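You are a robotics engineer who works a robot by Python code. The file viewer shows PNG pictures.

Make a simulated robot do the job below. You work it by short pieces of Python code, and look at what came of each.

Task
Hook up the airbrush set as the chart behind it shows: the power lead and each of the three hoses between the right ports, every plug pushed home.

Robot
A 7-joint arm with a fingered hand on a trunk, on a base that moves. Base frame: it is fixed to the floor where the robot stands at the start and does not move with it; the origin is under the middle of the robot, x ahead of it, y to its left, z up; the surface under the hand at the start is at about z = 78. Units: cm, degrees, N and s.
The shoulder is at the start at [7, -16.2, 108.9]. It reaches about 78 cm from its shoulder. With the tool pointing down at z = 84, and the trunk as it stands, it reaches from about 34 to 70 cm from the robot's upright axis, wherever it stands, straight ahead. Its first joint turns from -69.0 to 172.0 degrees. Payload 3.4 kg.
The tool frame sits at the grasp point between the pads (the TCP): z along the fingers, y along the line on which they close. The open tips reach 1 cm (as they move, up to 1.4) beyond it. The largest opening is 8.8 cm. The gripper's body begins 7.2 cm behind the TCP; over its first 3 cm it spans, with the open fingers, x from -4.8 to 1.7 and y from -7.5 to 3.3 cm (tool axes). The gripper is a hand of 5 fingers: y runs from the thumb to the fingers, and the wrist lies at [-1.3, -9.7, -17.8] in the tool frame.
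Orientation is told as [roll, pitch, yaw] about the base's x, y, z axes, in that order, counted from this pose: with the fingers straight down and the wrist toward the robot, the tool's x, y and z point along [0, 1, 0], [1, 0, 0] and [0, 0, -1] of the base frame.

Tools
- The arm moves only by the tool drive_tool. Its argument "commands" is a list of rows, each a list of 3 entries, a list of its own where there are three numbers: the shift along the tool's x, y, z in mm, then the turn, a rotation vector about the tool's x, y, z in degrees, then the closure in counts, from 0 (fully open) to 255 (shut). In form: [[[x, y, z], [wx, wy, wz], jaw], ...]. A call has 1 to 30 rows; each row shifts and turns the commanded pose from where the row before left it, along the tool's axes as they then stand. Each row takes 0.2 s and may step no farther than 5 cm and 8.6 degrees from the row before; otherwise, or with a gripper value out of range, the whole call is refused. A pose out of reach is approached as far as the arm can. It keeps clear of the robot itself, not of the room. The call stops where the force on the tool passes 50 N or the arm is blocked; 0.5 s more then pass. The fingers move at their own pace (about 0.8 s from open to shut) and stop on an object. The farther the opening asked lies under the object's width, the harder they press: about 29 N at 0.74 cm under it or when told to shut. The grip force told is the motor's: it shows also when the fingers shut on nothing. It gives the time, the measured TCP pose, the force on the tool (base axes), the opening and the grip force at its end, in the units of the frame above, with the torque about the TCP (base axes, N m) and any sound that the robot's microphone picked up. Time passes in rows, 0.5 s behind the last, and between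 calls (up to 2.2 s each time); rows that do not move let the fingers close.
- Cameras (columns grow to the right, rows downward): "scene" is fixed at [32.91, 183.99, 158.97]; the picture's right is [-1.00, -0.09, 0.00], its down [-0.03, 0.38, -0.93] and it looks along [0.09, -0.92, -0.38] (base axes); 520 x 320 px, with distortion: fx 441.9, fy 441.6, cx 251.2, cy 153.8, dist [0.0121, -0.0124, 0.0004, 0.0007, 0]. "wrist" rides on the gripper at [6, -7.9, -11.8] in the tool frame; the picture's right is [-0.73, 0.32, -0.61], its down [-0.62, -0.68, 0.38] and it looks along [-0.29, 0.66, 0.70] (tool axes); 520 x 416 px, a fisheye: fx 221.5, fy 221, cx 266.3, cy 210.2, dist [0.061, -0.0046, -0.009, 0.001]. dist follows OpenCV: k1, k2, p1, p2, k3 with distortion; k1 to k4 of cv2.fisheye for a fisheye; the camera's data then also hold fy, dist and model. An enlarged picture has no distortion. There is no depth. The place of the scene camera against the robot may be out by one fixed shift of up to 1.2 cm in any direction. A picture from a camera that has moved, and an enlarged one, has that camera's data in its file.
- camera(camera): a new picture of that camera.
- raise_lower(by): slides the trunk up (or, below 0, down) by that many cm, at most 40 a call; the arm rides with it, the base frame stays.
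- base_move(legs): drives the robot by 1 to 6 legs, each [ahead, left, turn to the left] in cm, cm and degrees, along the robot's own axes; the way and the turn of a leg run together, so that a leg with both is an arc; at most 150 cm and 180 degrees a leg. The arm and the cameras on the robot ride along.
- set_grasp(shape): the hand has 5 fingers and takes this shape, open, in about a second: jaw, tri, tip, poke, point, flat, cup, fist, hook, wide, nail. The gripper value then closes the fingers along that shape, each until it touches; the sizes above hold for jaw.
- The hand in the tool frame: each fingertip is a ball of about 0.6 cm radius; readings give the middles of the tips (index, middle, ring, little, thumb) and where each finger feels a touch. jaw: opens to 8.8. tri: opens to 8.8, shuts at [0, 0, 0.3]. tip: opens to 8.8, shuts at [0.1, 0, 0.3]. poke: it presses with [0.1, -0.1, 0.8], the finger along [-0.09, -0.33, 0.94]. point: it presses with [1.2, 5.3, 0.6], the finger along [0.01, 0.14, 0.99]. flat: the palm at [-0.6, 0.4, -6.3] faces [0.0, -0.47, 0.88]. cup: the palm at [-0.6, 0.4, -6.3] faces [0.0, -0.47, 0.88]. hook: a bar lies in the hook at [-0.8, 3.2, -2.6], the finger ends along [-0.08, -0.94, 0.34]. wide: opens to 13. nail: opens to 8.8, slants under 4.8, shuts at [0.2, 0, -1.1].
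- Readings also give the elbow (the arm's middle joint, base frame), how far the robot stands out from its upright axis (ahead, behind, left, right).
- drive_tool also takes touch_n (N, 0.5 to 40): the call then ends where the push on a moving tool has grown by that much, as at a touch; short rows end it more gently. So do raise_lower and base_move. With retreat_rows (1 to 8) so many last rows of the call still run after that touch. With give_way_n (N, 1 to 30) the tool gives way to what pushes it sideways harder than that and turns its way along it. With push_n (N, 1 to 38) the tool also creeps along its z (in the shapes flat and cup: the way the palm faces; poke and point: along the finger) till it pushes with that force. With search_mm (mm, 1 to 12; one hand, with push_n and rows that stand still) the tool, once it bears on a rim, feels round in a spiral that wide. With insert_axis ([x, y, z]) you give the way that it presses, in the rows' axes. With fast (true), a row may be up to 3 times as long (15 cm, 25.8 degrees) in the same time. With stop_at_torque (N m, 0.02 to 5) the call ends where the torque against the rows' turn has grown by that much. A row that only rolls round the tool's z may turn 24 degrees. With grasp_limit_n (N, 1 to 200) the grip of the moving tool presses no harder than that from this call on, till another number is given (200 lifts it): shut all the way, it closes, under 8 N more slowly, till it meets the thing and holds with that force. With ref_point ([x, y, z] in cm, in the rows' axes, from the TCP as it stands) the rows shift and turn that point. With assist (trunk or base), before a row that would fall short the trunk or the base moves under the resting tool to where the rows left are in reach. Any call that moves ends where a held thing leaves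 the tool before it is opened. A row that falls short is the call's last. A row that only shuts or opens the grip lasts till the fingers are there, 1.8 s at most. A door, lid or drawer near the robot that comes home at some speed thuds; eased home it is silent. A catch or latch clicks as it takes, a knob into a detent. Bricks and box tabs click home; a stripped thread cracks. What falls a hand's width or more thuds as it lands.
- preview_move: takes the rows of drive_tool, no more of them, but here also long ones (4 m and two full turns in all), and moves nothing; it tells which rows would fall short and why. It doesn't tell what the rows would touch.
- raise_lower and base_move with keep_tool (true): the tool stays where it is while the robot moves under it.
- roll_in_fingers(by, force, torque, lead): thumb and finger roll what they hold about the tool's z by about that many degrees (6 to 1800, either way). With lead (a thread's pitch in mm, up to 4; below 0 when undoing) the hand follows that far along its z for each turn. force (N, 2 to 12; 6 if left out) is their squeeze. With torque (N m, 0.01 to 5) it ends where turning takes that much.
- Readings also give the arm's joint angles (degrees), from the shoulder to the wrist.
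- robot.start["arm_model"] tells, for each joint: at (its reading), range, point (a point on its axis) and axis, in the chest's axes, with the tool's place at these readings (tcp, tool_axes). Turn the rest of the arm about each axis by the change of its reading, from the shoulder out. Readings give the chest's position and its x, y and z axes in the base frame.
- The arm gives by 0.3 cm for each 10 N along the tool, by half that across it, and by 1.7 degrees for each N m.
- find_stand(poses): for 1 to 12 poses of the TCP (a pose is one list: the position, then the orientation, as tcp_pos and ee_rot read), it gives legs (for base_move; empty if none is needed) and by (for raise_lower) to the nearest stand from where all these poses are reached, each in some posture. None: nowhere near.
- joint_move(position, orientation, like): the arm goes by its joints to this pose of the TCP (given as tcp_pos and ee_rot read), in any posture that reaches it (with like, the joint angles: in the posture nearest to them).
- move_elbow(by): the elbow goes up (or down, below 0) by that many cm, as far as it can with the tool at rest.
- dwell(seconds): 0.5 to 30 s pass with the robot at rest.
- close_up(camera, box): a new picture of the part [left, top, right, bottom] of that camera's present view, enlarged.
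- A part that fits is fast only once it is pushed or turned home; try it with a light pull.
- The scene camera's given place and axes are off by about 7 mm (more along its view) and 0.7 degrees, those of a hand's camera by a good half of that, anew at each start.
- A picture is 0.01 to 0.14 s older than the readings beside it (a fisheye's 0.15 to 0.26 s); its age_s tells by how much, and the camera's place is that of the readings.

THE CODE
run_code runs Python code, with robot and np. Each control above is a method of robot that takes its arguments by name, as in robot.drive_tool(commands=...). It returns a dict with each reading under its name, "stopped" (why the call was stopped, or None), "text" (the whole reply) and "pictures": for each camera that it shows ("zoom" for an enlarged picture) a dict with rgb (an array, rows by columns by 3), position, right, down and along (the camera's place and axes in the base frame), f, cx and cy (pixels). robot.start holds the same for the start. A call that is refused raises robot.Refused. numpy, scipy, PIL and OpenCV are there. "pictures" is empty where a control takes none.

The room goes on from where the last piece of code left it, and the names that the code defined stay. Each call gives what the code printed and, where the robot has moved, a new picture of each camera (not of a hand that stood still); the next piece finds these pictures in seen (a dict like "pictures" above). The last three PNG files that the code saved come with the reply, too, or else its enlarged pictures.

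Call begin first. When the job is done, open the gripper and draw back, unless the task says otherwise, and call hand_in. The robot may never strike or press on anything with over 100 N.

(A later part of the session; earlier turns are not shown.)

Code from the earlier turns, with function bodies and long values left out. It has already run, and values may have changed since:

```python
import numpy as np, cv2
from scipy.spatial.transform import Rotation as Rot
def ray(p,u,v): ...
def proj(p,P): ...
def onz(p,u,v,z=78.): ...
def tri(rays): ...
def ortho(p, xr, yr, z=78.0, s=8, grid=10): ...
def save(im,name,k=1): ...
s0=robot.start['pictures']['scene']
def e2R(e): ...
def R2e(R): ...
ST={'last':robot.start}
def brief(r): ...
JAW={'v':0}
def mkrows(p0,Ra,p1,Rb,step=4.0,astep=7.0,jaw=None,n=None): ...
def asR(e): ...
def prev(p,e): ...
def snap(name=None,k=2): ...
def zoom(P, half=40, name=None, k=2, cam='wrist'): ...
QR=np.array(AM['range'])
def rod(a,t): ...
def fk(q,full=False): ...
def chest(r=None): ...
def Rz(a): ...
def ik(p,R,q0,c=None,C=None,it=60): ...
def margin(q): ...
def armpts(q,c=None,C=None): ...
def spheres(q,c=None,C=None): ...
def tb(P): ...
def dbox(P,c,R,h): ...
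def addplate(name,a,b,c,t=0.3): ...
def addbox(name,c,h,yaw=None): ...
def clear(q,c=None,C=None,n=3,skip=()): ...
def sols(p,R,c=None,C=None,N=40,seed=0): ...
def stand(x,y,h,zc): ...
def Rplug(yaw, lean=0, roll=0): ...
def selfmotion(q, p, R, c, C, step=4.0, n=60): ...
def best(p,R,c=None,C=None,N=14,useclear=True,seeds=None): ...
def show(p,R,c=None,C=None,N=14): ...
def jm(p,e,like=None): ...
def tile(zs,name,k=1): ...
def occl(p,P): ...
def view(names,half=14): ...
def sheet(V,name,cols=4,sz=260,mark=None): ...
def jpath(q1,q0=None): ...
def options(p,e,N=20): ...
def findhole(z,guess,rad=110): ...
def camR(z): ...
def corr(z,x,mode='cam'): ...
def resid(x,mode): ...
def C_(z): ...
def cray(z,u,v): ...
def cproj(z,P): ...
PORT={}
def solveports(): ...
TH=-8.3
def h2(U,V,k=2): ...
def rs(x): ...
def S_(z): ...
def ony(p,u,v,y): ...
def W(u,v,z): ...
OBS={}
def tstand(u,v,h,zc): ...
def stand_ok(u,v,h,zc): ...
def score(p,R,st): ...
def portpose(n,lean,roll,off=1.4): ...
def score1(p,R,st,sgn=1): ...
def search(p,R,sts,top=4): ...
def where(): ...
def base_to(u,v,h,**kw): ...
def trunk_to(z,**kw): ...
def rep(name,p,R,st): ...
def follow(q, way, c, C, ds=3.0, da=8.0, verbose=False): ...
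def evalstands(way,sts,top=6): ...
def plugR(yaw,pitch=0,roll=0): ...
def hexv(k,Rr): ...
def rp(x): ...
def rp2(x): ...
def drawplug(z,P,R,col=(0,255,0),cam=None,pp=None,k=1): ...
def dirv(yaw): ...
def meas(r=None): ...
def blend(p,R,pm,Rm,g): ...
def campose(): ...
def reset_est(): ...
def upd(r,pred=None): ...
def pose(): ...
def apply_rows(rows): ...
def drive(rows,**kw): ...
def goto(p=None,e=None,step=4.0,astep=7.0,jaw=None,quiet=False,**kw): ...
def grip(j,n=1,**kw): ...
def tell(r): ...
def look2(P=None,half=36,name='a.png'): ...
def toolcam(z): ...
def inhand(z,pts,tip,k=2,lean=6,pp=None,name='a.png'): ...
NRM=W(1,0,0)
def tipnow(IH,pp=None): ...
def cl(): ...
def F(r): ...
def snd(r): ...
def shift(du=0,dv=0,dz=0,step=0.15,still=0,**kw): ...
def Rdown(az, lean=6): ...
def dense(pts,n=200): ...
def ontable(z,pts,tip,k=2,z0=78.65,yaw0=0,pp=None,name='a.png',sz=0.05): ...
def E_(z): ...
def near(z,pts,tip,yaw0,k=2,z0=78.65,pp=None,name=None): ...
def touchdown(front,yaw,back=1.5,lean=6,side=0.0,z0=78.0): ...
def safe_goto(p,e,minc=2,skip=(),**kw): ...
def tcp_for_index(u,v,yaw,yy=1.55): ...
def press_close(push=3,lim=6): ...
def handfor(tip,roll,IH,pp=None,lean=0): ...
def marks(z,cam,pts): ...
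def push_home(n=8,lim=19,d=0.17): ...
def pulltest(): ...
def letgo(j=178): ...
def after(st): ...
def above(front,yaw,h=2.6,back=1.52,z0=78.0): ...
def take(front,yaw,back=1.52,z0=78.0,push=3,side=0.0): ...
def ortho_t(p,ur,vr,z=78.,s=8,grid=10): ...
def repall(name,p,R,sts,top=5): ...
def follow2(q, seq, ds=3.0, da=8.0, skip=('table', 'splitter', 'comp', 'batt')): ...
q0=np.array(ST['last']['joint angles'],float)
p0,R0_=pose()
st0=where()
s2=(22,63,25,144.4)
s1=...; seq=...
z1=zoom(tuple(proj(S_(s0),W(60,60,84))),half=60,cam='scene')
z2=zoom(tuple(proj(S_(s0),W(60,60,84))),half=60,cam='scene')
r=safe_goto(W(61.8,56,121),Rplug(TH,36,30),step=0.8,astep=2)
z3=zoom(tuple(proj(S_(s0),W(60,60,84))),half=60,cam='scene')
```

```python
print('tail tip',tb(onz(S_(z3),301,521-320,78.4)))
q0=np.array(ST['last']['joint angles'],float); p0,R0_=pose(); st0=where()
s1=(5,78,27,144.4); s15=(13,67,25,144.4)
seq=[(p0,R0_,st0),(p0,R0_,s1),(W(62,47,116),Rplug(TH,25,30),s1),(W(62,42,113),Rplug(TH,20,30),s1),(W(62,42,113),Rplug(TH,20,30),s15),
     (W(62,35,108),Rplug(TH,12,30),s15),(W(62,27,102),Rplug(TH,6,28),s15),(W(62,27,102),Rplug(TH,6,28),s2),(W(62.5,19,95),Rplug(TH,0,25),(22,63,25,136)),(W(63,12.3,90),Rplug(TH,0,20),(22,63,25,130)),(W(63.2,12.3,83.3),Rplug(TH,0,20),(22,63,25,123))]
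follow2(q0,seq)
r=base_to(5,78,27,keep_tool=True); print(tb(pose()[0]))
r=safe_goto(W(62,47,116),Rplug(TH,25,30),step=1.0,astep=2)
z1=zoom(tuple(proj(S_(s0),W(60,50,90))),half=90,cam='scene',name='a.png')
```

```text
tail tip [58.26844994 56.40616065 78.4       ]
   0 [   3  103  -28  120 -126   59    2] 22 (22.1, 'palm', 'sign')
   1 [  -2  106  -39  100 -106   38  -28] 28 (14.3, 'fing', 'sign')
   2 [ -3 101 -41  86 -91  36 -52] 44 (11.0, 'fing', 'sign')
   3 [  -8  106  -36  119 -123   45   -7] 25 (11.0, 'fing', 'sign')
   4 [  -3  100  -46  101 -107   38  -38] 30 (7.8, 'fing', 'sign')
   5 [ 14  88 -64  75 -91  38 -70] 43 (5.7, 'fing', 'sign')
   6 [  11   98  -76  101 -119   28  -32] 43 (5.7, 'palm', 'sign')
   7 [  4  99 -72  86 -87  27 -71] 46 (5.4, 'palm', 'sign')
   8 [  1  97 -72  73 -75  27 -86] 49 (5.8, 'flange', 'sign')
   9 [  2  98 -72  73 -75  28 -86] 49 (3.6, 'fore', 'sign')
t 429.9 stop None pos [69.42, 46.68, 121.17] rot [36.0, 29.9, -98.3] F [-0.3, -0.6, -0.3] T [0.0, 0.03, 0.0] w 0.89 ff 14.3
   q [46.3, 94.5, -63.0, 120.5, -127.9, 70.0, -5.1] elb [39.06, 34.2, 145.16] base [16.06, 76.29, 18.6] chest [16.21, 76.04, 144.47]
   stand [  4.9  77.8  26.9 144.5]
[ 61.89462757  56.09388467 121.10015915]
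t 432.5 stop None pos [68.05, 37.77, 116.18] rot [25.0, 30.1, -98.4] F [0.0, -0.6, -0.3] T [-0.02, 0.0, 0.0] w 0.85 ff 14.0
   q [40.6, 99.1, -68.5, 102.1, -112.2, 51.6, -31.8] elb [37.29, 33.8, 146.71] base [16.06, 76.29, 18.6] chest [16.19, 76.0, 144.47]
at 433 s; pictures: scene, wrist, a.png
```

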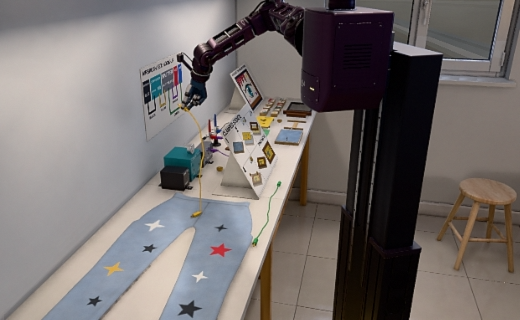

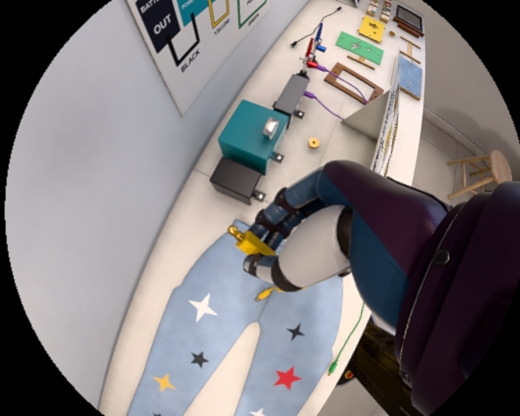

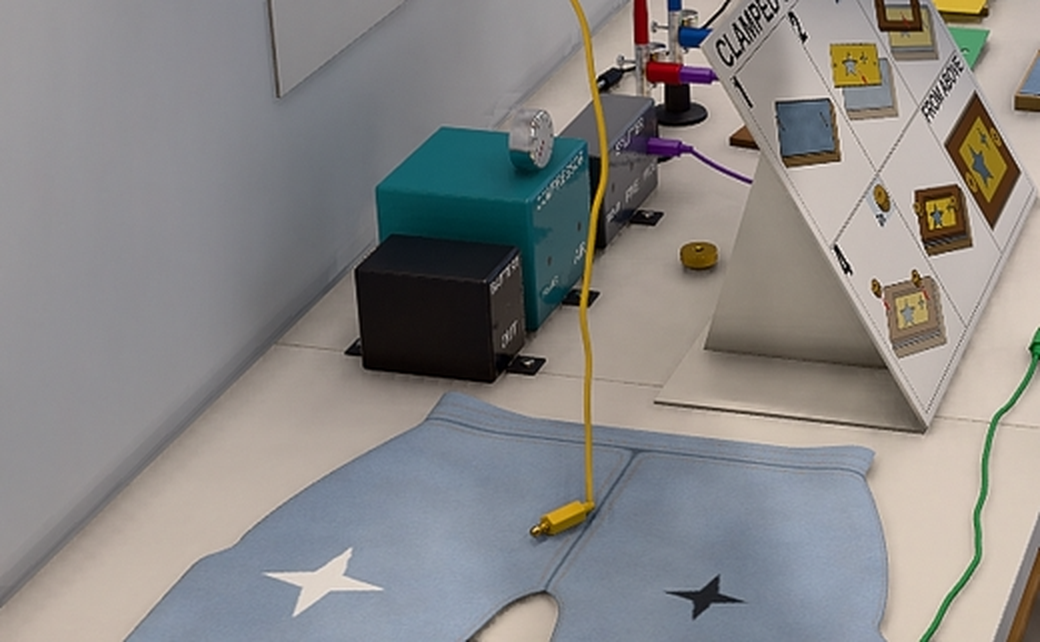

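```python
r=safe_goto(W(62.3,41,113),Rplug(TH,20,30),step=1.0,astep=2)
r=base_to(13,67,25,keep_tool=True); print(tb(pose()[0]))
r=safe_goto(W(62.5,34,109),Rplug(TH,12,30),step=1.0,astep=2)
r=safe_goto(W(62.5,26,103),Rplug(TH,6,28),step=1.0,astep=2); cl(); tell(r)
z1=zoom(tuple(proj(S_(s0),W(60,40,90))),half=90,cam='scene',name='a.png')
```

```text
t 434.4 stop None pos [67.69, 31.73, 112.8] rot [20.0, 29.9, -98.3] F [-0.3, -0.6, -0.2] T [0.0, 0.01, -0.02] w 0.95 ff 14.3
   q [37.8, 96.7, -71.5, 85.4, -98.1, 45.0, -54.0] elb [38.17, 33.94, 145.68] base [16.06, 76.29, 18.6] chest [16.29, 76.08, 144.48]
t 438.4 stop None pos [67.63, 31.58, 113.0] rot [20.0, 29.9, -98.5] F [-1.1, -1.0, 0.1] T [-0.02, 0.01, 0.0] w 0.92 ff 14.2
   q [36.0, 98.9, -70.4, 118.5, -122.7, 54.9, -17.3] elb [41.98, 21.21, 146.92] base [22.6, 64.38, 16.6] chest [22.62, 64.27, 144.34]
   stand [ 13.1  67.   24.9 144.3]
[ 62.26868181  40.93455064 112.90720188]
t 440.4 stop None pos [66.79, 24.47, 109.04] rot [11.9, 29.9, -98.3] F [-0.9, -0.5, -0.1] T [0.0, -0.05, 0.0] w 0.92 ff 14.0
   q [31.8, 98.0, -73.3, 100.6, -106.5, 44.8, -43.5] elb [42.82, 21.42, 146.15] base [22.6, 64.38, 16.6] chest [22.74, 64.32, 144.37]
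t 443.0 stop None pos [65.81, 17.07, 102.93] rot [6.2, 28.2, -98.3] F [0.4, -0.9, -0.1] T [0.0, -0.03, -0.04] w 0.91 ff 14.2
   q [27.6, 89.2, -77.1, 75.5, -89.7, 38.8, -70.9] elb [44.64, 22.03, 142.01] base [22.6, 64.38, 16.6] chest [22.73, 64.33, 144.37]
[(6.5, 'fing', 'sign'), (6.6, 'palm', 'sign'), (9.4, 'flange', 'sign'), (9.6, 'thumb', 'sign')]
w 0.91 ff 14.2 F [0.4, -0.9, -0.1] tips [[0.85, 0.89, 0.35], [-0.77, 0.98, 0.32], [-0.05, -1.1, 0.25]] touch [[0.83, 0.6, 0.25], [-0.72, 0.61, 0.25], None, None, [-0.06, -0.65, 0.16]] []
at 443 s; pictures: scene, wrist, a.png
```

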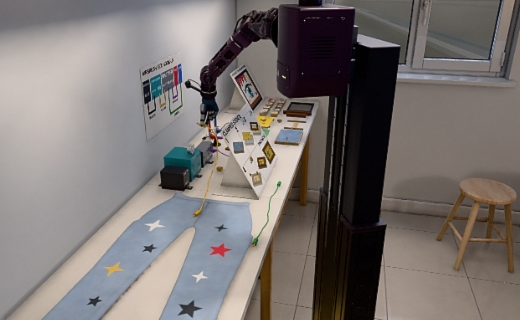

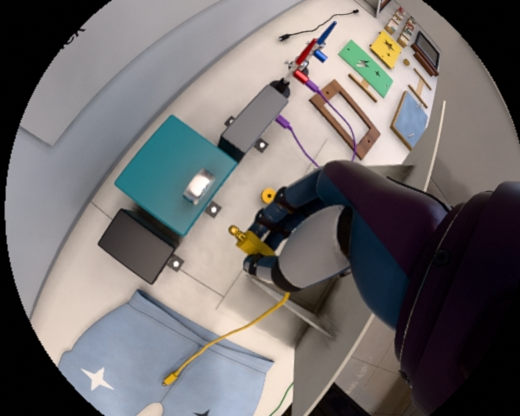

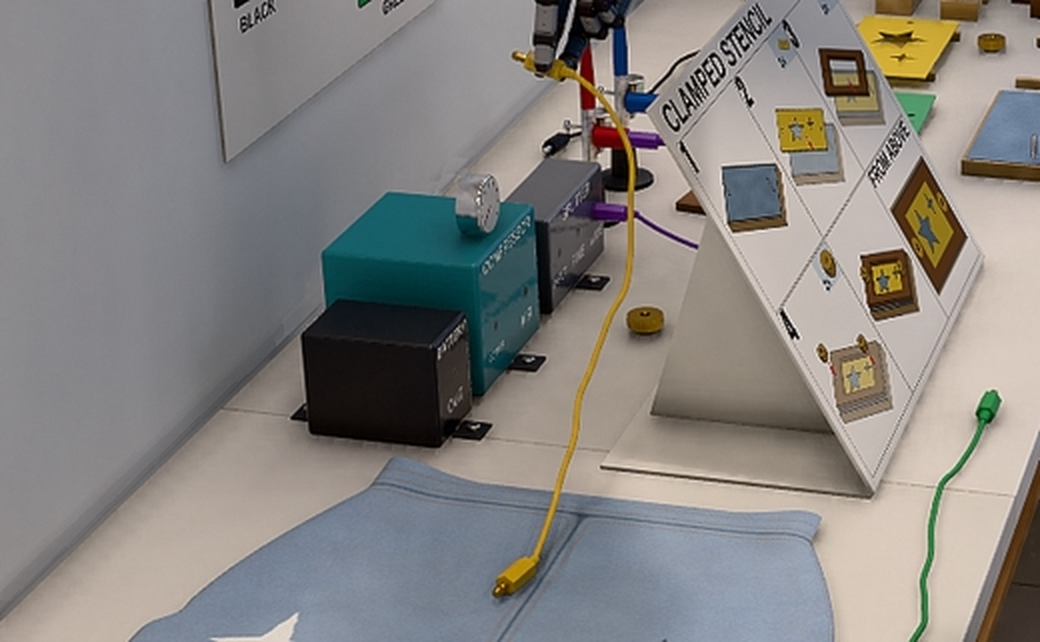

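```python
r=base_to(21.8,63.3,25,keep_tool=True); print(tb(pose()[0]))
r=safe_goto(W(62.8,19,98),Rplug(TH,0,24),step=1.0,astep=2); cl(); tell(r)
a=zoom(pose()[0]+pose()[1]@[1.0,0,0.4],half=36,name='a.png')
```

```text
t 445.8 stop None pos [65.63, 16.98, 102.99] rot [6.4, 28.2, -98.3] F [-0.2, -0.5, -0.2] T [0.04, 0.01, 0.02] w 0.8 ff 14.0
   q [21.4, 98.8, -83.9, 100.7, -114.8, 29.2, -38.1] elb [50.13, 16.67, 146.07] base [30.48, 60.32, 16.7] chest [30.74, 59.4, 144.4]
   stand [ 21.5  64.1  25.  144.4]
[ 62.42541886  26.20682228 102.93481974]
t 448.0 stop None pos [65.0, 9.84, 98.06] rot [0.0, 24.0, -98.1] F [0.4, 0.0, -0.6] T [-0.02, 0.06, -0.02] w 0.84 ff 13.7
   q [18.3, 88.7, -84.7, 76.2, -92.2, 28.4, -69.0] elb [51.62, 17.22, 141.21] base [30.48, 60.31, 16.7] chest [30.75, 59.37, 144.4]
[(6.6, 'palm', 'sign'), (7.4, 'fing', 'sign'), (7.5, 'flange', 'sign'), (9.5, 'fing', 'gauge')]
w 0.84 ff 13.7 F [0.4, 0.0, -0.6] tips [[0.85, 0.89, 0.35], [-0.65, 0.89, 0.3], [0.04, -1.23, 0.23]] touch [[0.83, 0.47, 0.32], [-0.7, 0.56, 0.24], None, None, [-0.07, -0.84, 0.21]] []
at 448 s; pictures: scene, wrist, a.png
```

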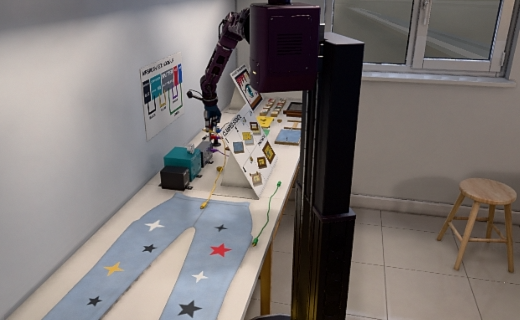

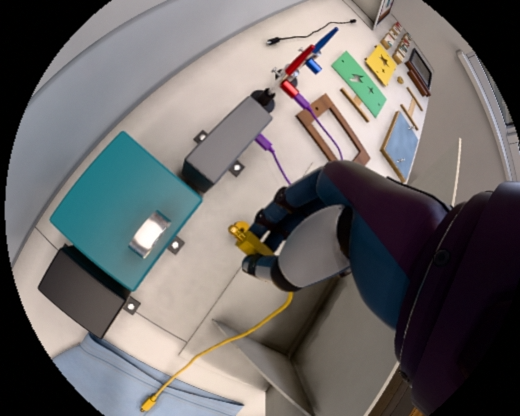

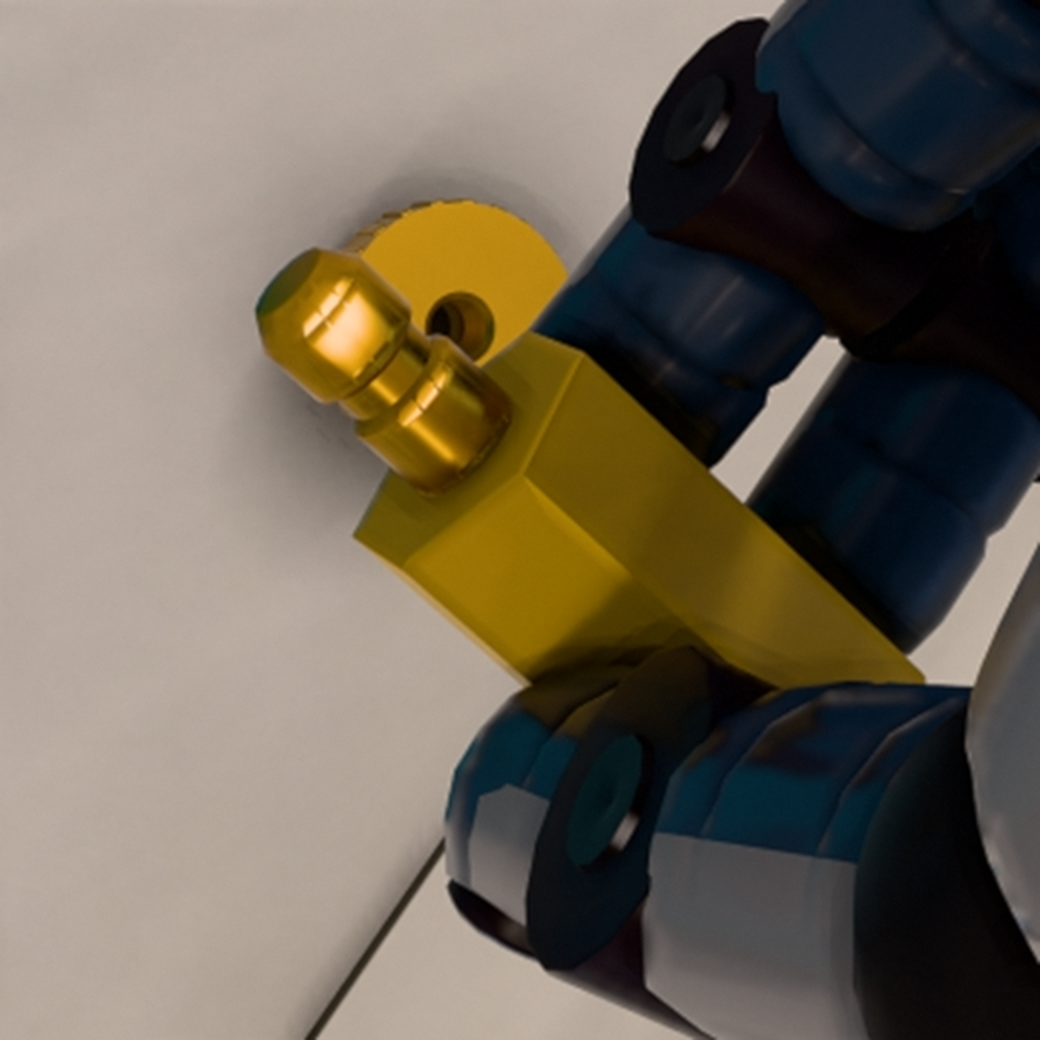

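```python
IH=inhand(a,[(3,0,(533,332)),(2,0,(583,352)),(1,0,(524,474)),(0,0,(405,570)),(5,0,(354,535)),(2,1,(925,678))],(287,281),lean=0)
Ph,Rh=handfor(PORT['input']-1.2*NRM,20,IH); print(tb(Ph),R2e(Rh), tb(PORT['input']))
```

```text
front [ 1.44 -0.31  0.12] yaw,pitch,roll [-0.8  6.1  0.6] sd [0.02 0.04 0.06 0.44 0.6  0.76] res [-1.2  0.2  0.3  1.  -0.4  0.2 -0.1 -1.   1.  -0.2  0.  -0.4  0.4  0.
 -2.3 -0.5 -0.1  1. ]
[63.14605202 11.92803046 83.06906029] [ -5.8532106   20.04115633 -97.44319871] [66.97439651 12.33034009 82.92131577]
at 448 s; pictures: a.png
```

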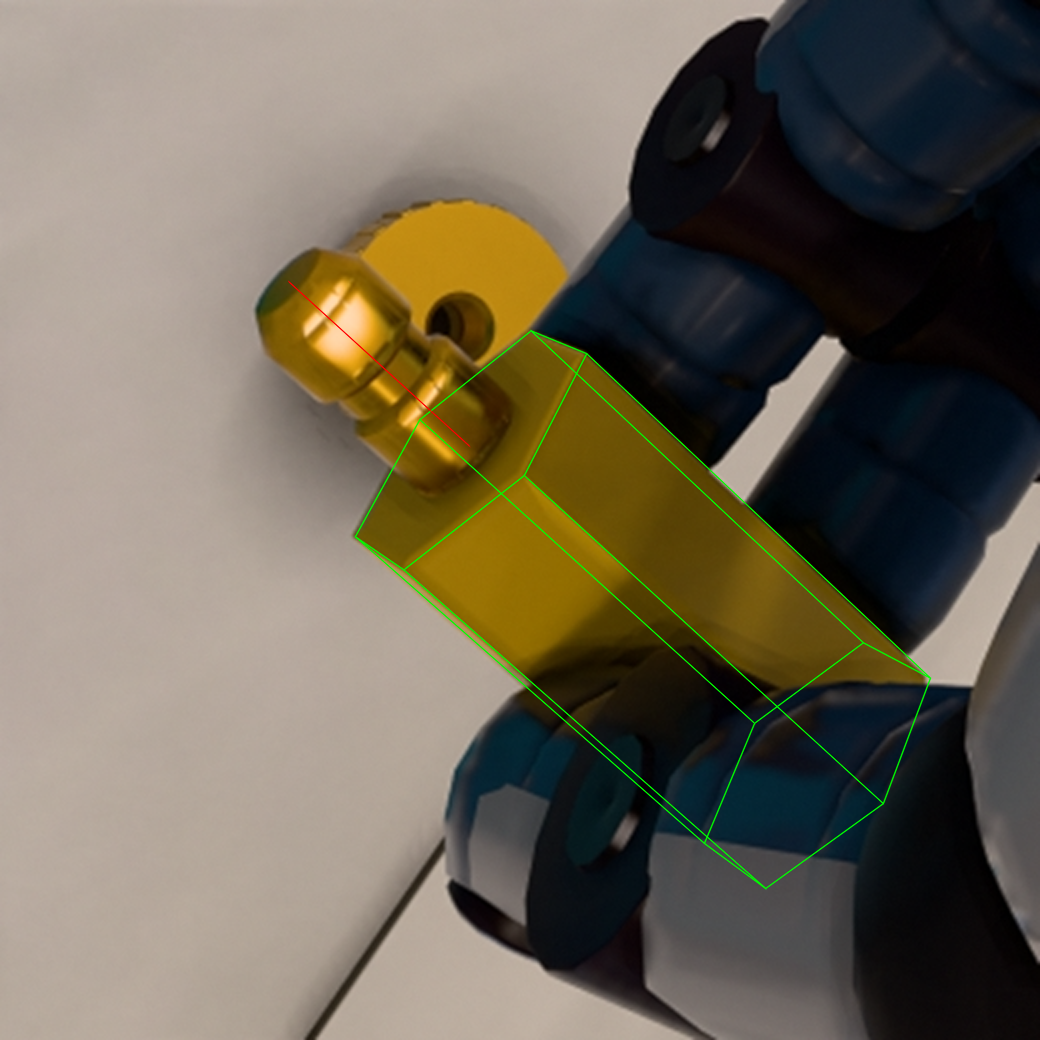

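```python
q0=np.array(ST['last']['joint angles'],float); p0,R0_=pose(); st0=where()
for roll in (15,20,25,30):
    Ph,Rh=handfor(PORT['input']-1.2*NRM,roll,IH)
    for zc in (123,129):
        c,C=tstand(st0[0],st0[1],st0[2],zc)
        q,ok=ik(Ph,Rh,q0,c,C); q2,ok2=ik(Ph+2.4*NRM,Rh,q,c,C)
        print(roll,zc,ok,ok2,np.round(q).astype(int),clear(q,c,C,3,skip=('table',)),clear(q2,c,C,4,skip=('table',)))
```

```text
15 123 True True [ 20  94 -82  68 -87  40 -85] [(2.5, 'fing', 'splitter'), (2.6, 'cam', 'gauge'), (2.6, 'thumb', 'splitter')] [(0.2, 'fing', 'splitter'), (1.1, 'thumb', 'splitter'), (1.2, 'palm', 'splitter'), (2.3, 'thumb', 'comp')]
15 129 True True [ 19  83 -84  56 -84  36 -88] [(2.5, 'fing', 'splitter'), (2.6, 'cam', 'gauge'), (2.6, 'thumb', 'splitter')] [(0.2, 'fing', 'splitter'), (1.1, 'thumb', 'splitter'), (1.2, 'palm', 'splitter'), (2.2, 'thumb', 'comp')]
20 123 True True [ 20  93 -83  63 -74  39 -98] [(2.4, 'fing', 'splitter'), (2.5, 'palm', 'splitter'), (2.7, 'thumb', 'splitter')] [(0.1, 'fing', 'splitter'), (0.9, 'palm', 'splitter'), (1.1, 'thumb', 'splitter'), (2.7, 'thumb', 'comp')]
20 129 True True [  18   81  -84   49  -68   36 -104] [(2.4, 'fing', 'splitter'), (2.5, 'palm', 'splitter'), (2.6, 'thumb', 'splitter')] [(0.1, 'fing', 'splitter'), (0.9, 'palm', 'splitter'), (1.1, 'thumb', 'splitter'), (2.7, 'thumb', 'comp')]
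25 123 True True [  20   91  -84   57  -60   41 -112] [(2.2, 'palm', 'splitter'), (2.4, 'fing', 'splitter'), (2.7, 'thumb', 'splitter')] [(0.0, 'fing', 'splitter'), (0.6, 'palm', 'splitter'), (1.1, 'thumb', 'splitter'), (3.2, 'thumb', 'comp')]
25 129 True True [  16   79  -83   41  -54   40 -119] [(2.2, 'palm', 'splitter'), (2.4, 'fing', 'splitter'), (2.7, 'thumb', 'splitter')] [(0.0, 'fing', 'splitter'), (0.6, 'palm', 'splitter'), (1.1, 'thumb', 'splitter'), (3.2, 'thumb', 'comp')]
30 123 True True [  20   89  -85   50  -47   45 -124] [(2.0, 'palm', 'splitter'), (2.4, 'fing', 'splitter'), (2.6, 'thumb', 'splitter')] [(-0.0, 'fing', 'splitter'), (0.3, 'palm', 'splitter'), (1.1, 'thumb', 'splitter'), (3.7, 'thumb', 'comp')]
30 129 True False [  15   74  -82   29  -42   48 -132] [(2.0, 'palm', 'splitter'), (2.4, 'fing', 'splitter'), (2.6, 'thumb', 'splitter')] [(0.3, 'fing', 'splitter'), (0.6, 'palm', 'splitter'), (1.4, 'thumb', 'splitter'), (3.4, 'thumb', 'comp')]
at 448 s; pictures: none, as the robot has not moved
```

```python
Ph,Rh=handfor(PORT['input']-1.2*NRM,20,IH)
r=trunk_to(137,keep_tool=True)
r=safe_goto(Ph+[0,0,14],Rh,step=1.0,astep=2); cl()
r=trunk_to(128,touch_n=6); cl()
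z1=zoom(tuple(proj(S_(s0),W(60,35,84))),half=70,cam='scene',name='b.png')
r=trunk_to(ST['last']['chest position'][2]-(pose()[0][2]-Ph[2])+1.0,touch_n=4)
r=goto(Ph,Rh,step=0.3,touch_n=4); cl()
a,c=look2(PORT['input']-0.6*NRM,half=50)
```

```text
t 449.9 stop None pos [64.99, 9.84, 98.11] rot [0.0, 24.0, -98.1] F [1.1, 0.9, 0.7] T [-0.03, -0.04, -0.02] w 0.88 ff 13.6
   q [20.6, 100.9, -82.1, 88.4, -91.6, 33.5, -69.0] elb [49.98, 16.67, 139.93] base [30.48, 60.31, 16.7] chest [30.66, 59.45, 137.18]
t 452.0 stop None pos [64.34, 2.66, 96.98] rot [-5.9, 20.0, -97.8] F [-0.5, -0.3, 0.5] T [0.02, 0.01, -0.02] w 0.94 ff 13.8
   q [20.8, 93.9, -83.1, 67.1, -77.9, 39.2, -92.9] elb [51.45, 16.81, 136.7] base [30.48, 60.31, 16.7] chest [30.67, 59.42, 137.17]
[(7.7, 'palm', 'sign'), (8.3, 'fing', 'sign'), (8.3, 'flange', 'sign'), (10.5, 'thumb', 'sign')]
t 458.4 stop None pos [64.16, 2.77, 87.67] rot [-5.9, 20.0, -97.8] F [-0.1, -0.2, 0.0] T [0.01, 0.01, -0.03] w 0.9 ff 13.9
   q [20.8, 94.1, -83.1, 67.4, -78.2, 39.1, -92.6] elb [51.25, 16.52, 127.24] base [30.48, 60.31, 16.7] chest [30.69, 59.5, 127.91]
[(5.0, 'fing', 'splitter'), (5.3, 'thumb', 'comp'), (6.3, 'palm', 'splitter'), (6.5, 'thumb', 'splitter')]
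t 461.2 stop None pos [64.17, 2.78, 84.1] rot [-5.9, 20.0, -97.8] F [0.0, 0.0, -0.5] T [0.02, 0.02, -0.02] w 0.9 ff 14.1
   q [21.8, 94.0, -84.1, 67.3, -78.2, 39.1, -92.6] elb [51.22, 16.73, 123.9] base [30.48, 60.31, 16.7] chest [30.67, 59.47, 124.47]
t 462.5 stop None pos [64.33, 3.02, 83.13] rot [-5.9, 20.0, -97.4] F [0.0, 0.3, -0.1] T [0.03, -0.02, -0.01] w 0.9 ff 13.6
   q [21.5, 92.1, -84.4, 65.4, -77.8, 38.3, -93.5] elb [51.36, 16.75, 123.1] base [30.48, 60.31, 16.7] chest [30.67, 59.47, 124.47]
[(2.3, 'fing', 'splitter'), (2.5, 'palm', 'splitter'), (2.7, 'thumb', 'splitter'), (3.5, 'thumb', 'comp')]
at 463 s; pictures: scene, wrist, b.png, a.png
```

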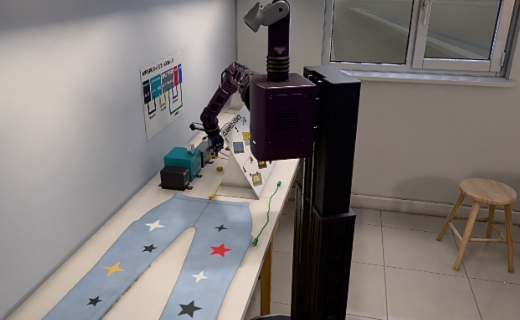

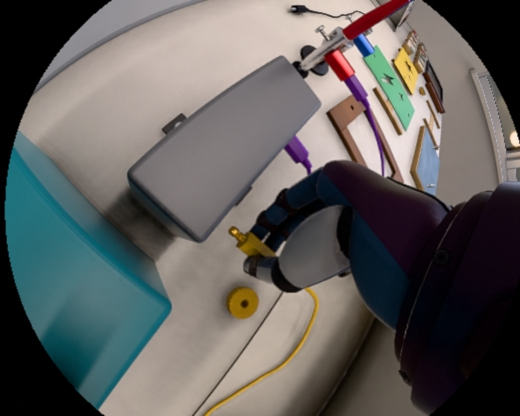

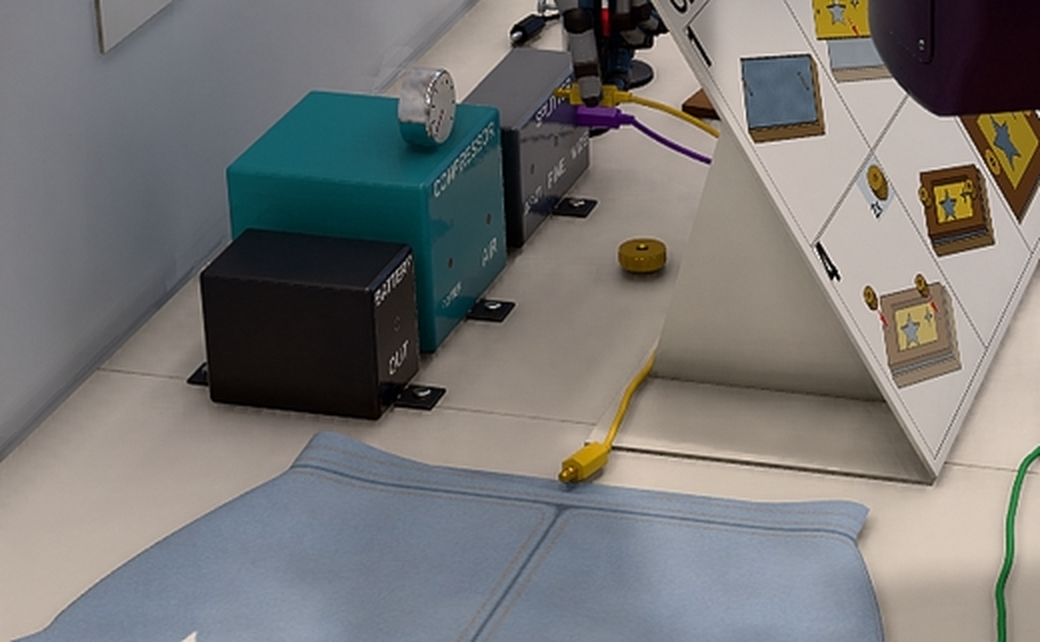

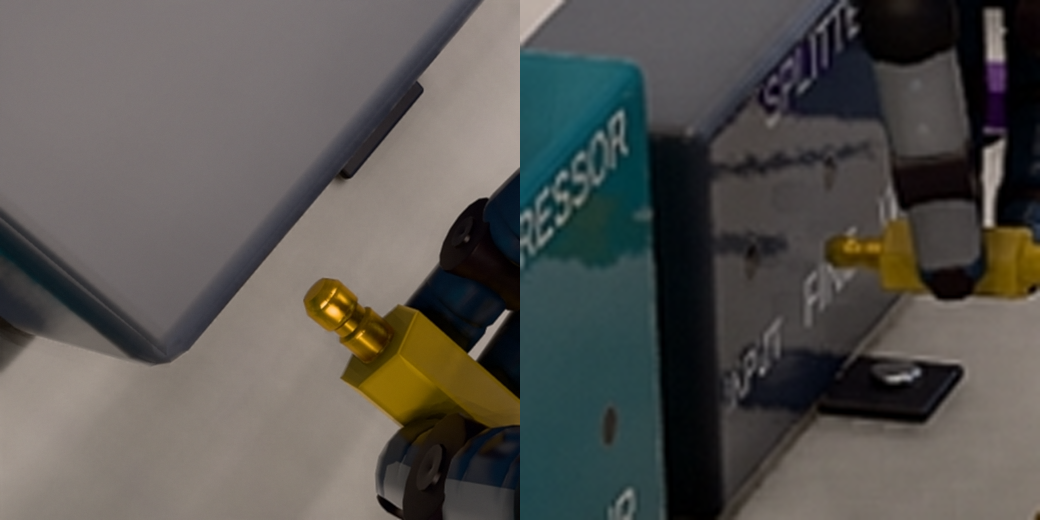

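```python
T=tri([ray(E_(a),316,290),ray(S_(c),828-520,251)]); print(T)
T=T[0] if isinstance(T,tuple) else T
print('tip tri',tb(T),'tipnow',tb(tipnow(IH)),'port',tb(PORT['input']))
print('port px in scene crop',proj(S_(c),PORT['input'])+[520,0],'tipnow px',proj(S_(c),tipnow(IH))+[520,0], 'wrist',proj(E_(a),tipnow(IH)))
# splitter corner as seen in the wrist picture
print(tb(onz(E_(a),163,352,86.1)))
print(OBS['splitter'][0],tb(OBS['splitter'][0]),OBS['splitter'][2])
```

```text
(array([66.73112688,  2.83162721, 83.19091818]), [0.14951322390808183, 0.1495132239080685])
tip tri [65.62340803 12.43502012 83.19091818] tipnow [65.78114193 12.3870217  82.92527816] port [66.97439651 12.33034009 82.92131577]
port px in scene crop [753.67157273 260.59649505] tipnow px [814.20087912 266.36719856] wrist [313.2886928  281.29487285]
[67.48080797 14.67015345 86.1       ]
[69.91245633 -2.21550224 82.        ] [69.5  7.9 82. ] [2.5 6.9 4.2]
at 463 s; pictures: none, as the robot has not moved
```

```python
r=shift(0.85,0.0,-0.22,step=0.2,still=1,touch_n=4)
a,c=look2(PORT['input']-0.6*NRM,half=50)
print('tipnow',tb(tipnow(IH)),'port px',proj(S_(c),PORT['input'])+[520,0],'tipnow px',proj(S_(c),tipnow(IH))+[520,0], 'wrist',proj(E_(a),tipnow(IH)))
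```

```text
stop: None | tcp [64.03 11.98 82.84] F [ 0.4 -0.2 -1.2] w 0.91 ff 14.0 []
tipnow [66.65732659 12.38231137 82.69530407] port px [753.67157273 260.59649505] tipnow px [769.7762422  274.21334054] wrist [252.01199533 235.1644266 ]
at 464 s; pictures: scene, wrist, a.png
```

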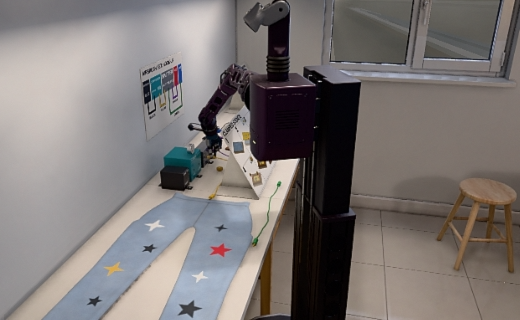

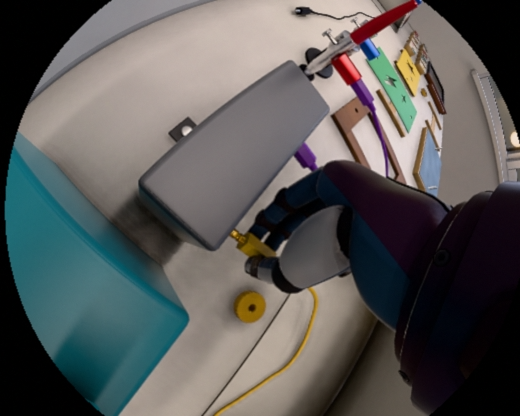

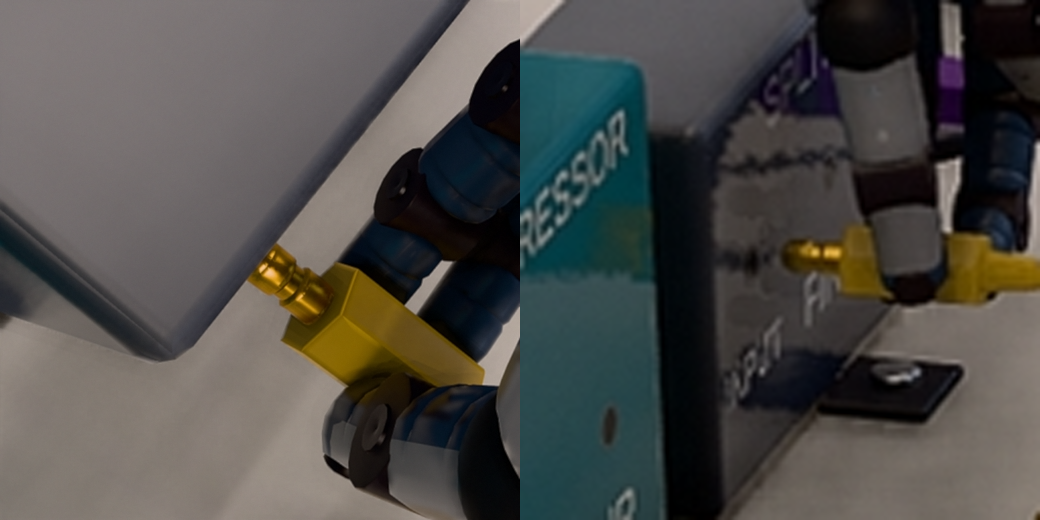

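```python
r=shift(0.2,0.0,-0.1,step=0.2,still=1,touch_n=4)
for i in range(5):
    r=shift(0.2,0,0,step=0.2,still=3)
    if F(r)[0]<-5: break
a,c=look2(PORT['input']-0.6*NRM,half=50); print('tipnow',tb(tipnow(IH))); tell(r)
```

```text
stop: None | tcp [64.21 11.95 82.72] F [-0.7  0.2  0.8] w 0.9 ff 13.9 []
stop: None | tcp [64.4  11.95 82.71] F [ 0.7  0.1 -0.1] w 0.9 ff 14.1 []
stop: None | tcp [64.57 11.94 82.71] F [0.1 0.  0. ] w 0.9 ff 14.1 []
stop: None | tcp [64.78 11.94 82.7 ] F [ 0.2 -0.3 -0.2] w 0.91 ff 14.0 []
stop: None | tcp [64.95 11.95 82.73] F [-1.  -0.  -0.2] w 0.81 ff 13.9 []
stop: None | tcp [65.12 11.96 82.73] F [-3.1 -1.  -1. ] w 0.81 ff 15.2 []
tipnow [67.74455502 12.36740515 82.58266643]
w 0.81 ff 15.2 F [-3.2, -0.5, -1.0] tips [[0.75, 0.89, 0.35], [-0.8, 0.93, 0.3], [-0.09, -1.13, 0.23]] touch [[0.68, 0.6, 0.29], [-0.77, 0.59, 0.23], None, None, [0.05, -0.72, 0.29]] []
at 469 s; pictures: scene, wrist, a.png
```

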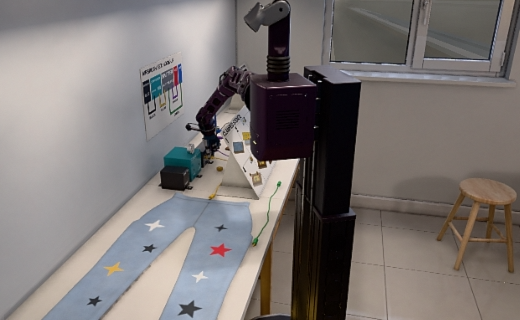

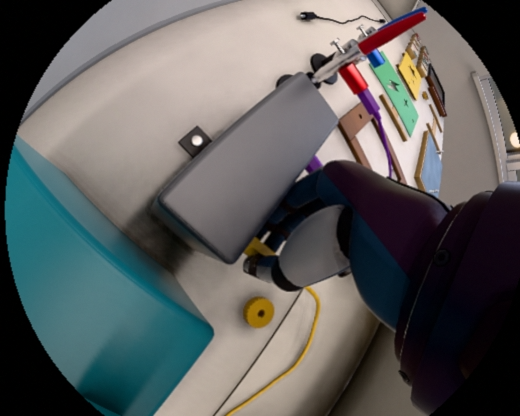

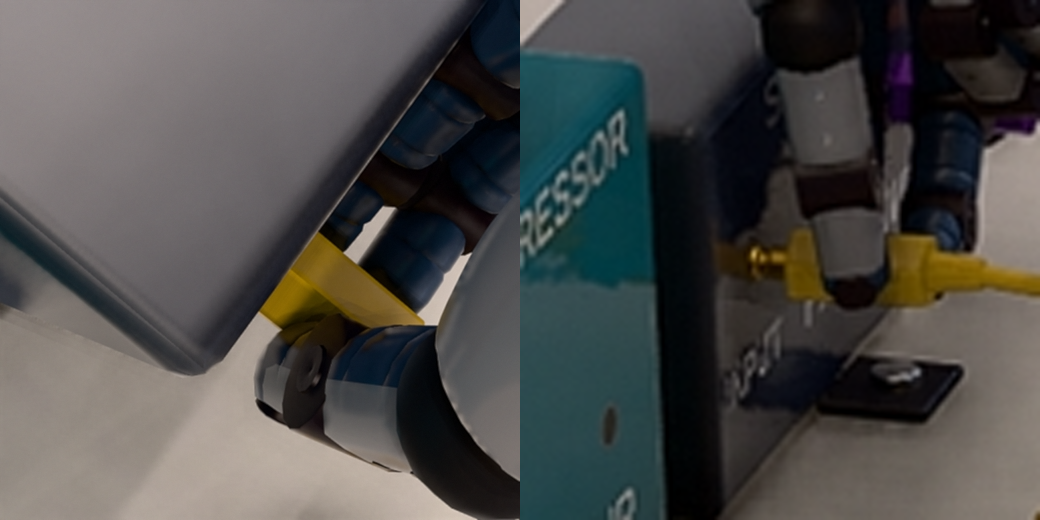

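```python
def leanback(d,step=1.5):
    p,R=pose(); Q=Rz(TH)@Rot.from_euler('y',-d,degrees=True).as_matrix()@Rz(-TH); c0=p+R@[0,0,0.3]
    r=goto(c0+Q@(p-c0),Q@R,step=0.3,astep=step); r=grip(JAW['v'],2); print('F',F(r)); return r
r=shift(0.15,0,0,still=2)
r=leanback(4)
r=grip(255,1,grasp_limit_n=24); tell(r)
r=push_home()
a,c=look2(PORT['input']-0.6*NRM,half=50); print('tipnow',tb(tipnow(IH)))
```

```text
stop: None | tcp [65.21 11.95 82.74] F [-5.1 -0.  -0.6] w 0.8 ff 14.3 []
t 470.8 stop None pos [66.3, 2.45, 82.65] rot [-2.0, 20.1, -96.0] F [-4.1, 0.6, -0.8] T [0.01, 0.01, -0.01] w 0.8 ff 14.1
   q [21.8, 90.3, -83.5, 62.5, -77.2, 35.9, -93.9] elb [51.91, 17.04, 122.06] base [30.48, 60.31, 16.7] chest [30.49, 59.5, 124.4]
F [-4.3 -0.6  0.2]
w 0.71 ff 24.6 F [-3.5, 0.5, -1.1] tips [[0.65, 0.79, 0.26], [-0.73, 0.95, 0.33], [0.03, -1.15, 0.24]] touch [[0.68, 0.49, 0.29], [-0.72, 0.62, 0.28], None, None, [0.05, -0.74, 0.18]] []
stop: None | tcp [65.37 11.92 82.65] F [-3.9 -0.3  0.1] w 0.55 ff 23.4 []
stop: None | tcp [65.5  11.93 82.66] F [-4.6  0.3 -0.3] w 0.54 ff 24.0 []
stop: None | tcp [65.58 11.91 82.66] F [-9.3 -0.1 -0.8] w 0.48 ff 23.5 []
stop: None | tcp [65.63 11.89 82.66] F [-11.3  -0.4  -3.2] w 0.48 ff 24.0 []
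stop: None | tcp [65.69 11.88 82.67] F [-17.2   0.2  -3. ] w 0.44 ff 23.9 []
stop: None | tcp [65.82 11.9  82.66] F [-15.6   0.2  -0.2] w 0.46 ff 23.9 []
stop: None | tcp [65.9  11.91 82.67] F [-19.2   3.4   0.7] w 0.46 ff 24.3 []
w 0.46 ff 24.3 F [-18.5, 6.1, 0.7] tips [[0.47, 0.65, 0.29], [-0.98, 0.75, 0.32], [-0.34, -1.05, 0.09]] touch [[0.5, 0.42, 0.28], [-1.07, 0.47, 0.35], None, None, [-0.33, -0.77, 0.25]] []
tipnow [68.53401483 12.29731738 82.68631454]
at 479 s; pictures: scene, wrist, a.png
```

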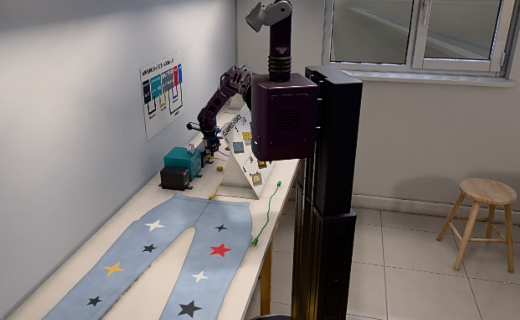

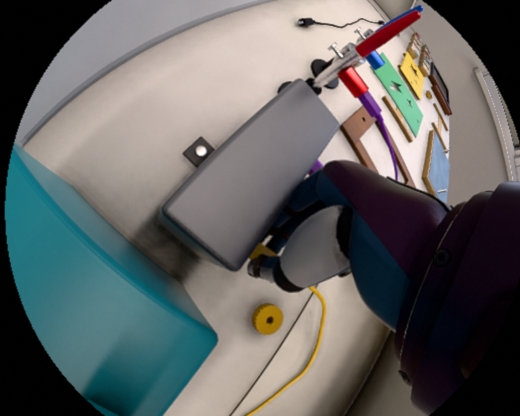

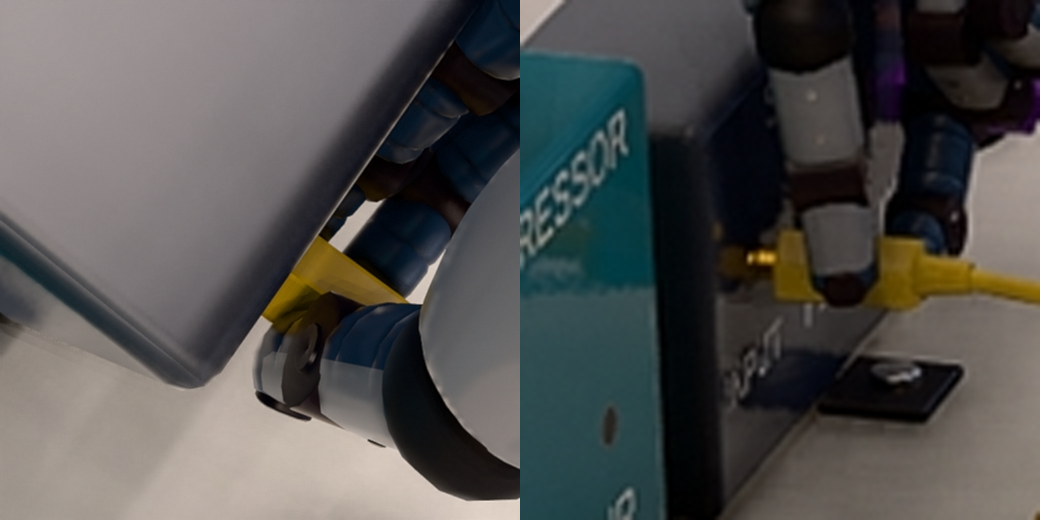

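```python
for i in range(5):
    r=shift(-0.13,0,0,step=0.2,still=3)
    if F(r)[0]>-5: break
tell(r); print(R2e(pose()[1]))
a=zoom(pose()[0]+pose()[1]@[0.5,0,0.4],half=36)
Pf=PORT['input']-0.5*NRM+W(0,0.05,-0.2)
im=drawplug(a,Pf,plugR(TH,0,20),cam=E_(a),k=2); save(im,'a.png')
```

```text
stop: None | tcp [65.76 11.93 82.67] F [-16.5   1.    0.3] w 0.46 ff 24.1 []
stop: None | tcp [65.65 11.94 82.67] F [-13.9   1.3   0.6] w 0.46 ff 24.1 []
stop: None | tcp [65.56 11.93 82.64] F [-12.    1.3   0.1] w 0.46 ff 24.2 []
stop: None | tcp [65.5  11.93 82.63] F [-9.3  0.1 -0.3] w 0.46 ff 23.5 []
stop: None | tcp [65.41 11.92 82.65] F [-7.6  1.6 -0.4] w 0.46 ff 23.8 []
w 0.46 ff 23.8 F [-7.3, 2.7, -0.4] tips [[0.56, 0.88, 0.27], [-0.99, 0.82, 0.36], [-0.29, -1.14, 0.22]] touch [[0.49, 0.49, 0.26], [-1.02, 0.51, 0.33], None, None, [-0.31, -0.75, 0.19]] []
[ -1.80683982  19.84173692 -96.26429908]
at 483 s; pictures: scene, wrist, a.png
```

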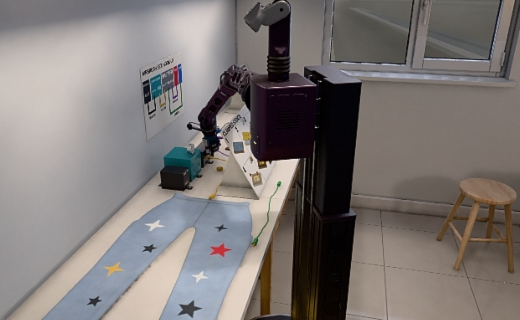

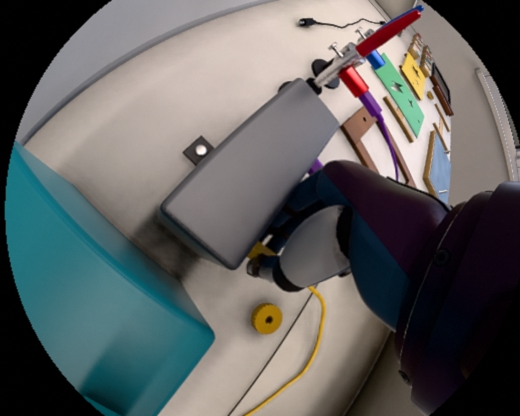

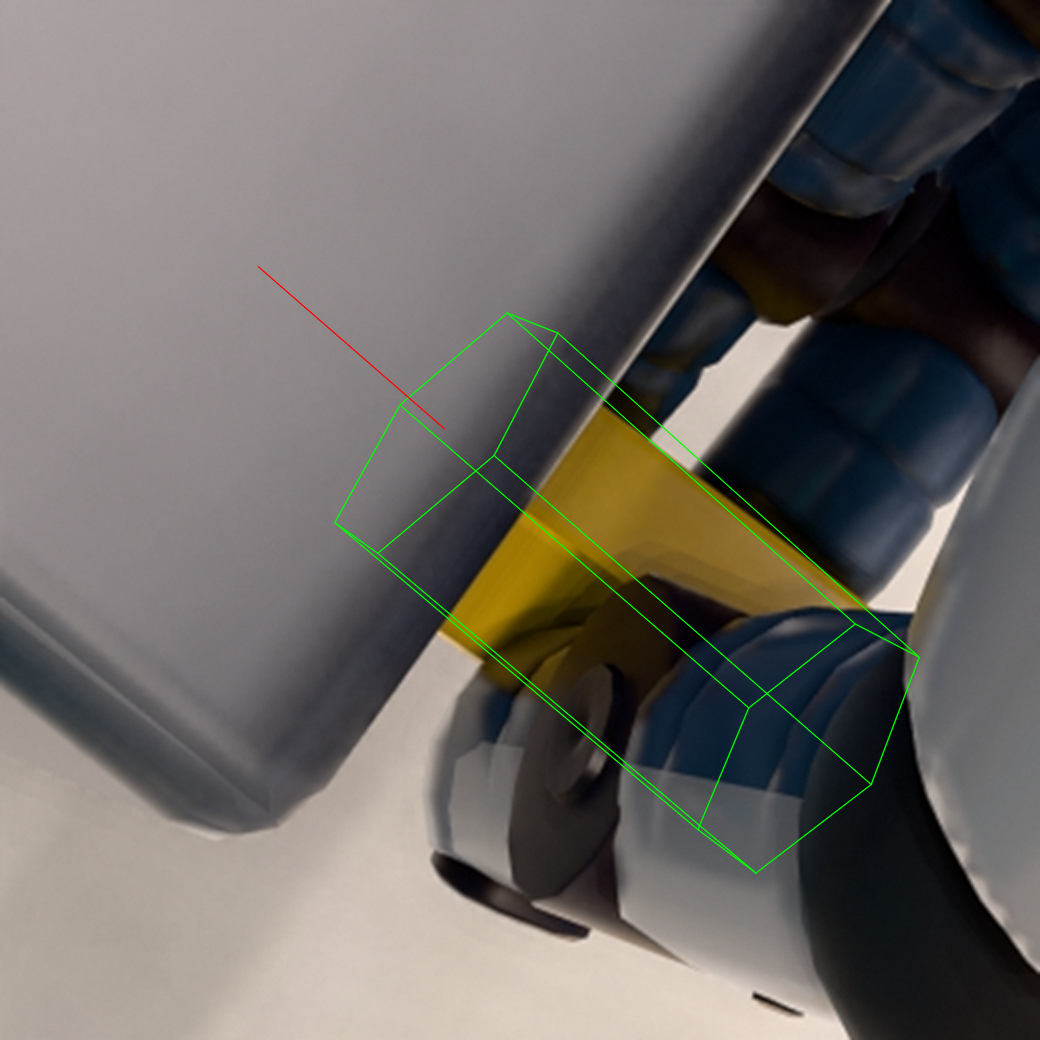

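```python
q0=np.array(ST['last']['joint angles'],float); p,R=pose()
for d in (0,4,6,8,10):
    Q=Rz(TH)@Rot.from_euler('y',-d,degrees=True).as_matrix()@Rz(-TH); Q=Rz(-3)@Q
    q,ok=ik(p,Q@R,q0); print(d,ok,np.round(q).astype(int),clear(q,n=6,skip=('table',)))
```

```text
0 True [ 22  89 -83  60 -76  38 -93] [(0.5, 'fing', 'splitter'), (1.0, 'palm', 'splitter'), (1.0, 'thumb', 'splitter'), (2.9, 'thumb', 'comp'), (3.8, 'flange', 'comp'), (4.3, 'fore', 'sign')]
4 True [ 20  91 -84  64 -76  31 -89] [(0.8, 'fing', 'splitter'), (1.2, 'palm', 'splitter'), (1.2, 'thumb', 'splitter'), (3.0, 'thumb', 'comp'), (3.7, 'fore', 'sign'), (4.0, 'flange', 'comp')]
6 True [ 20  92 -85  65 -77  28 -87] [(0.9, 'fing', 'splitter'), (1.3, 'thumb', 'splitter'), (1.4, 'palm', 'splitter'), (3.1, 'thumb', 'comp'), (3.4, 'fore', 'sign'), (4.1, 'flange', 'comp')]
8 True [ 19  92 -86  67 -78  24 -85] [(1.0, 'fing', 'splitter'), (1.5, 'palm', 'splitter'), (1.5, 'thumb', 'splitter'), (2.9, 'fore', 'sign'), (3.1, 'thumb', 'comp'), (4.3, 'flange', 'comp')]
10 True [ 18  93 -86  68 -80  21 -82] [(1.1, 'fing', 'splitter'), (1.6, 'palm', 'splitter'), (1.6, 'thumb', 'splitter'), (2.4, 'fore', 'sign'), (3.2, 'thumb', 'comp'), (4.4, 'flange', 'comp')]
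at 483 s; pictures: none, as the robot has not moved
```

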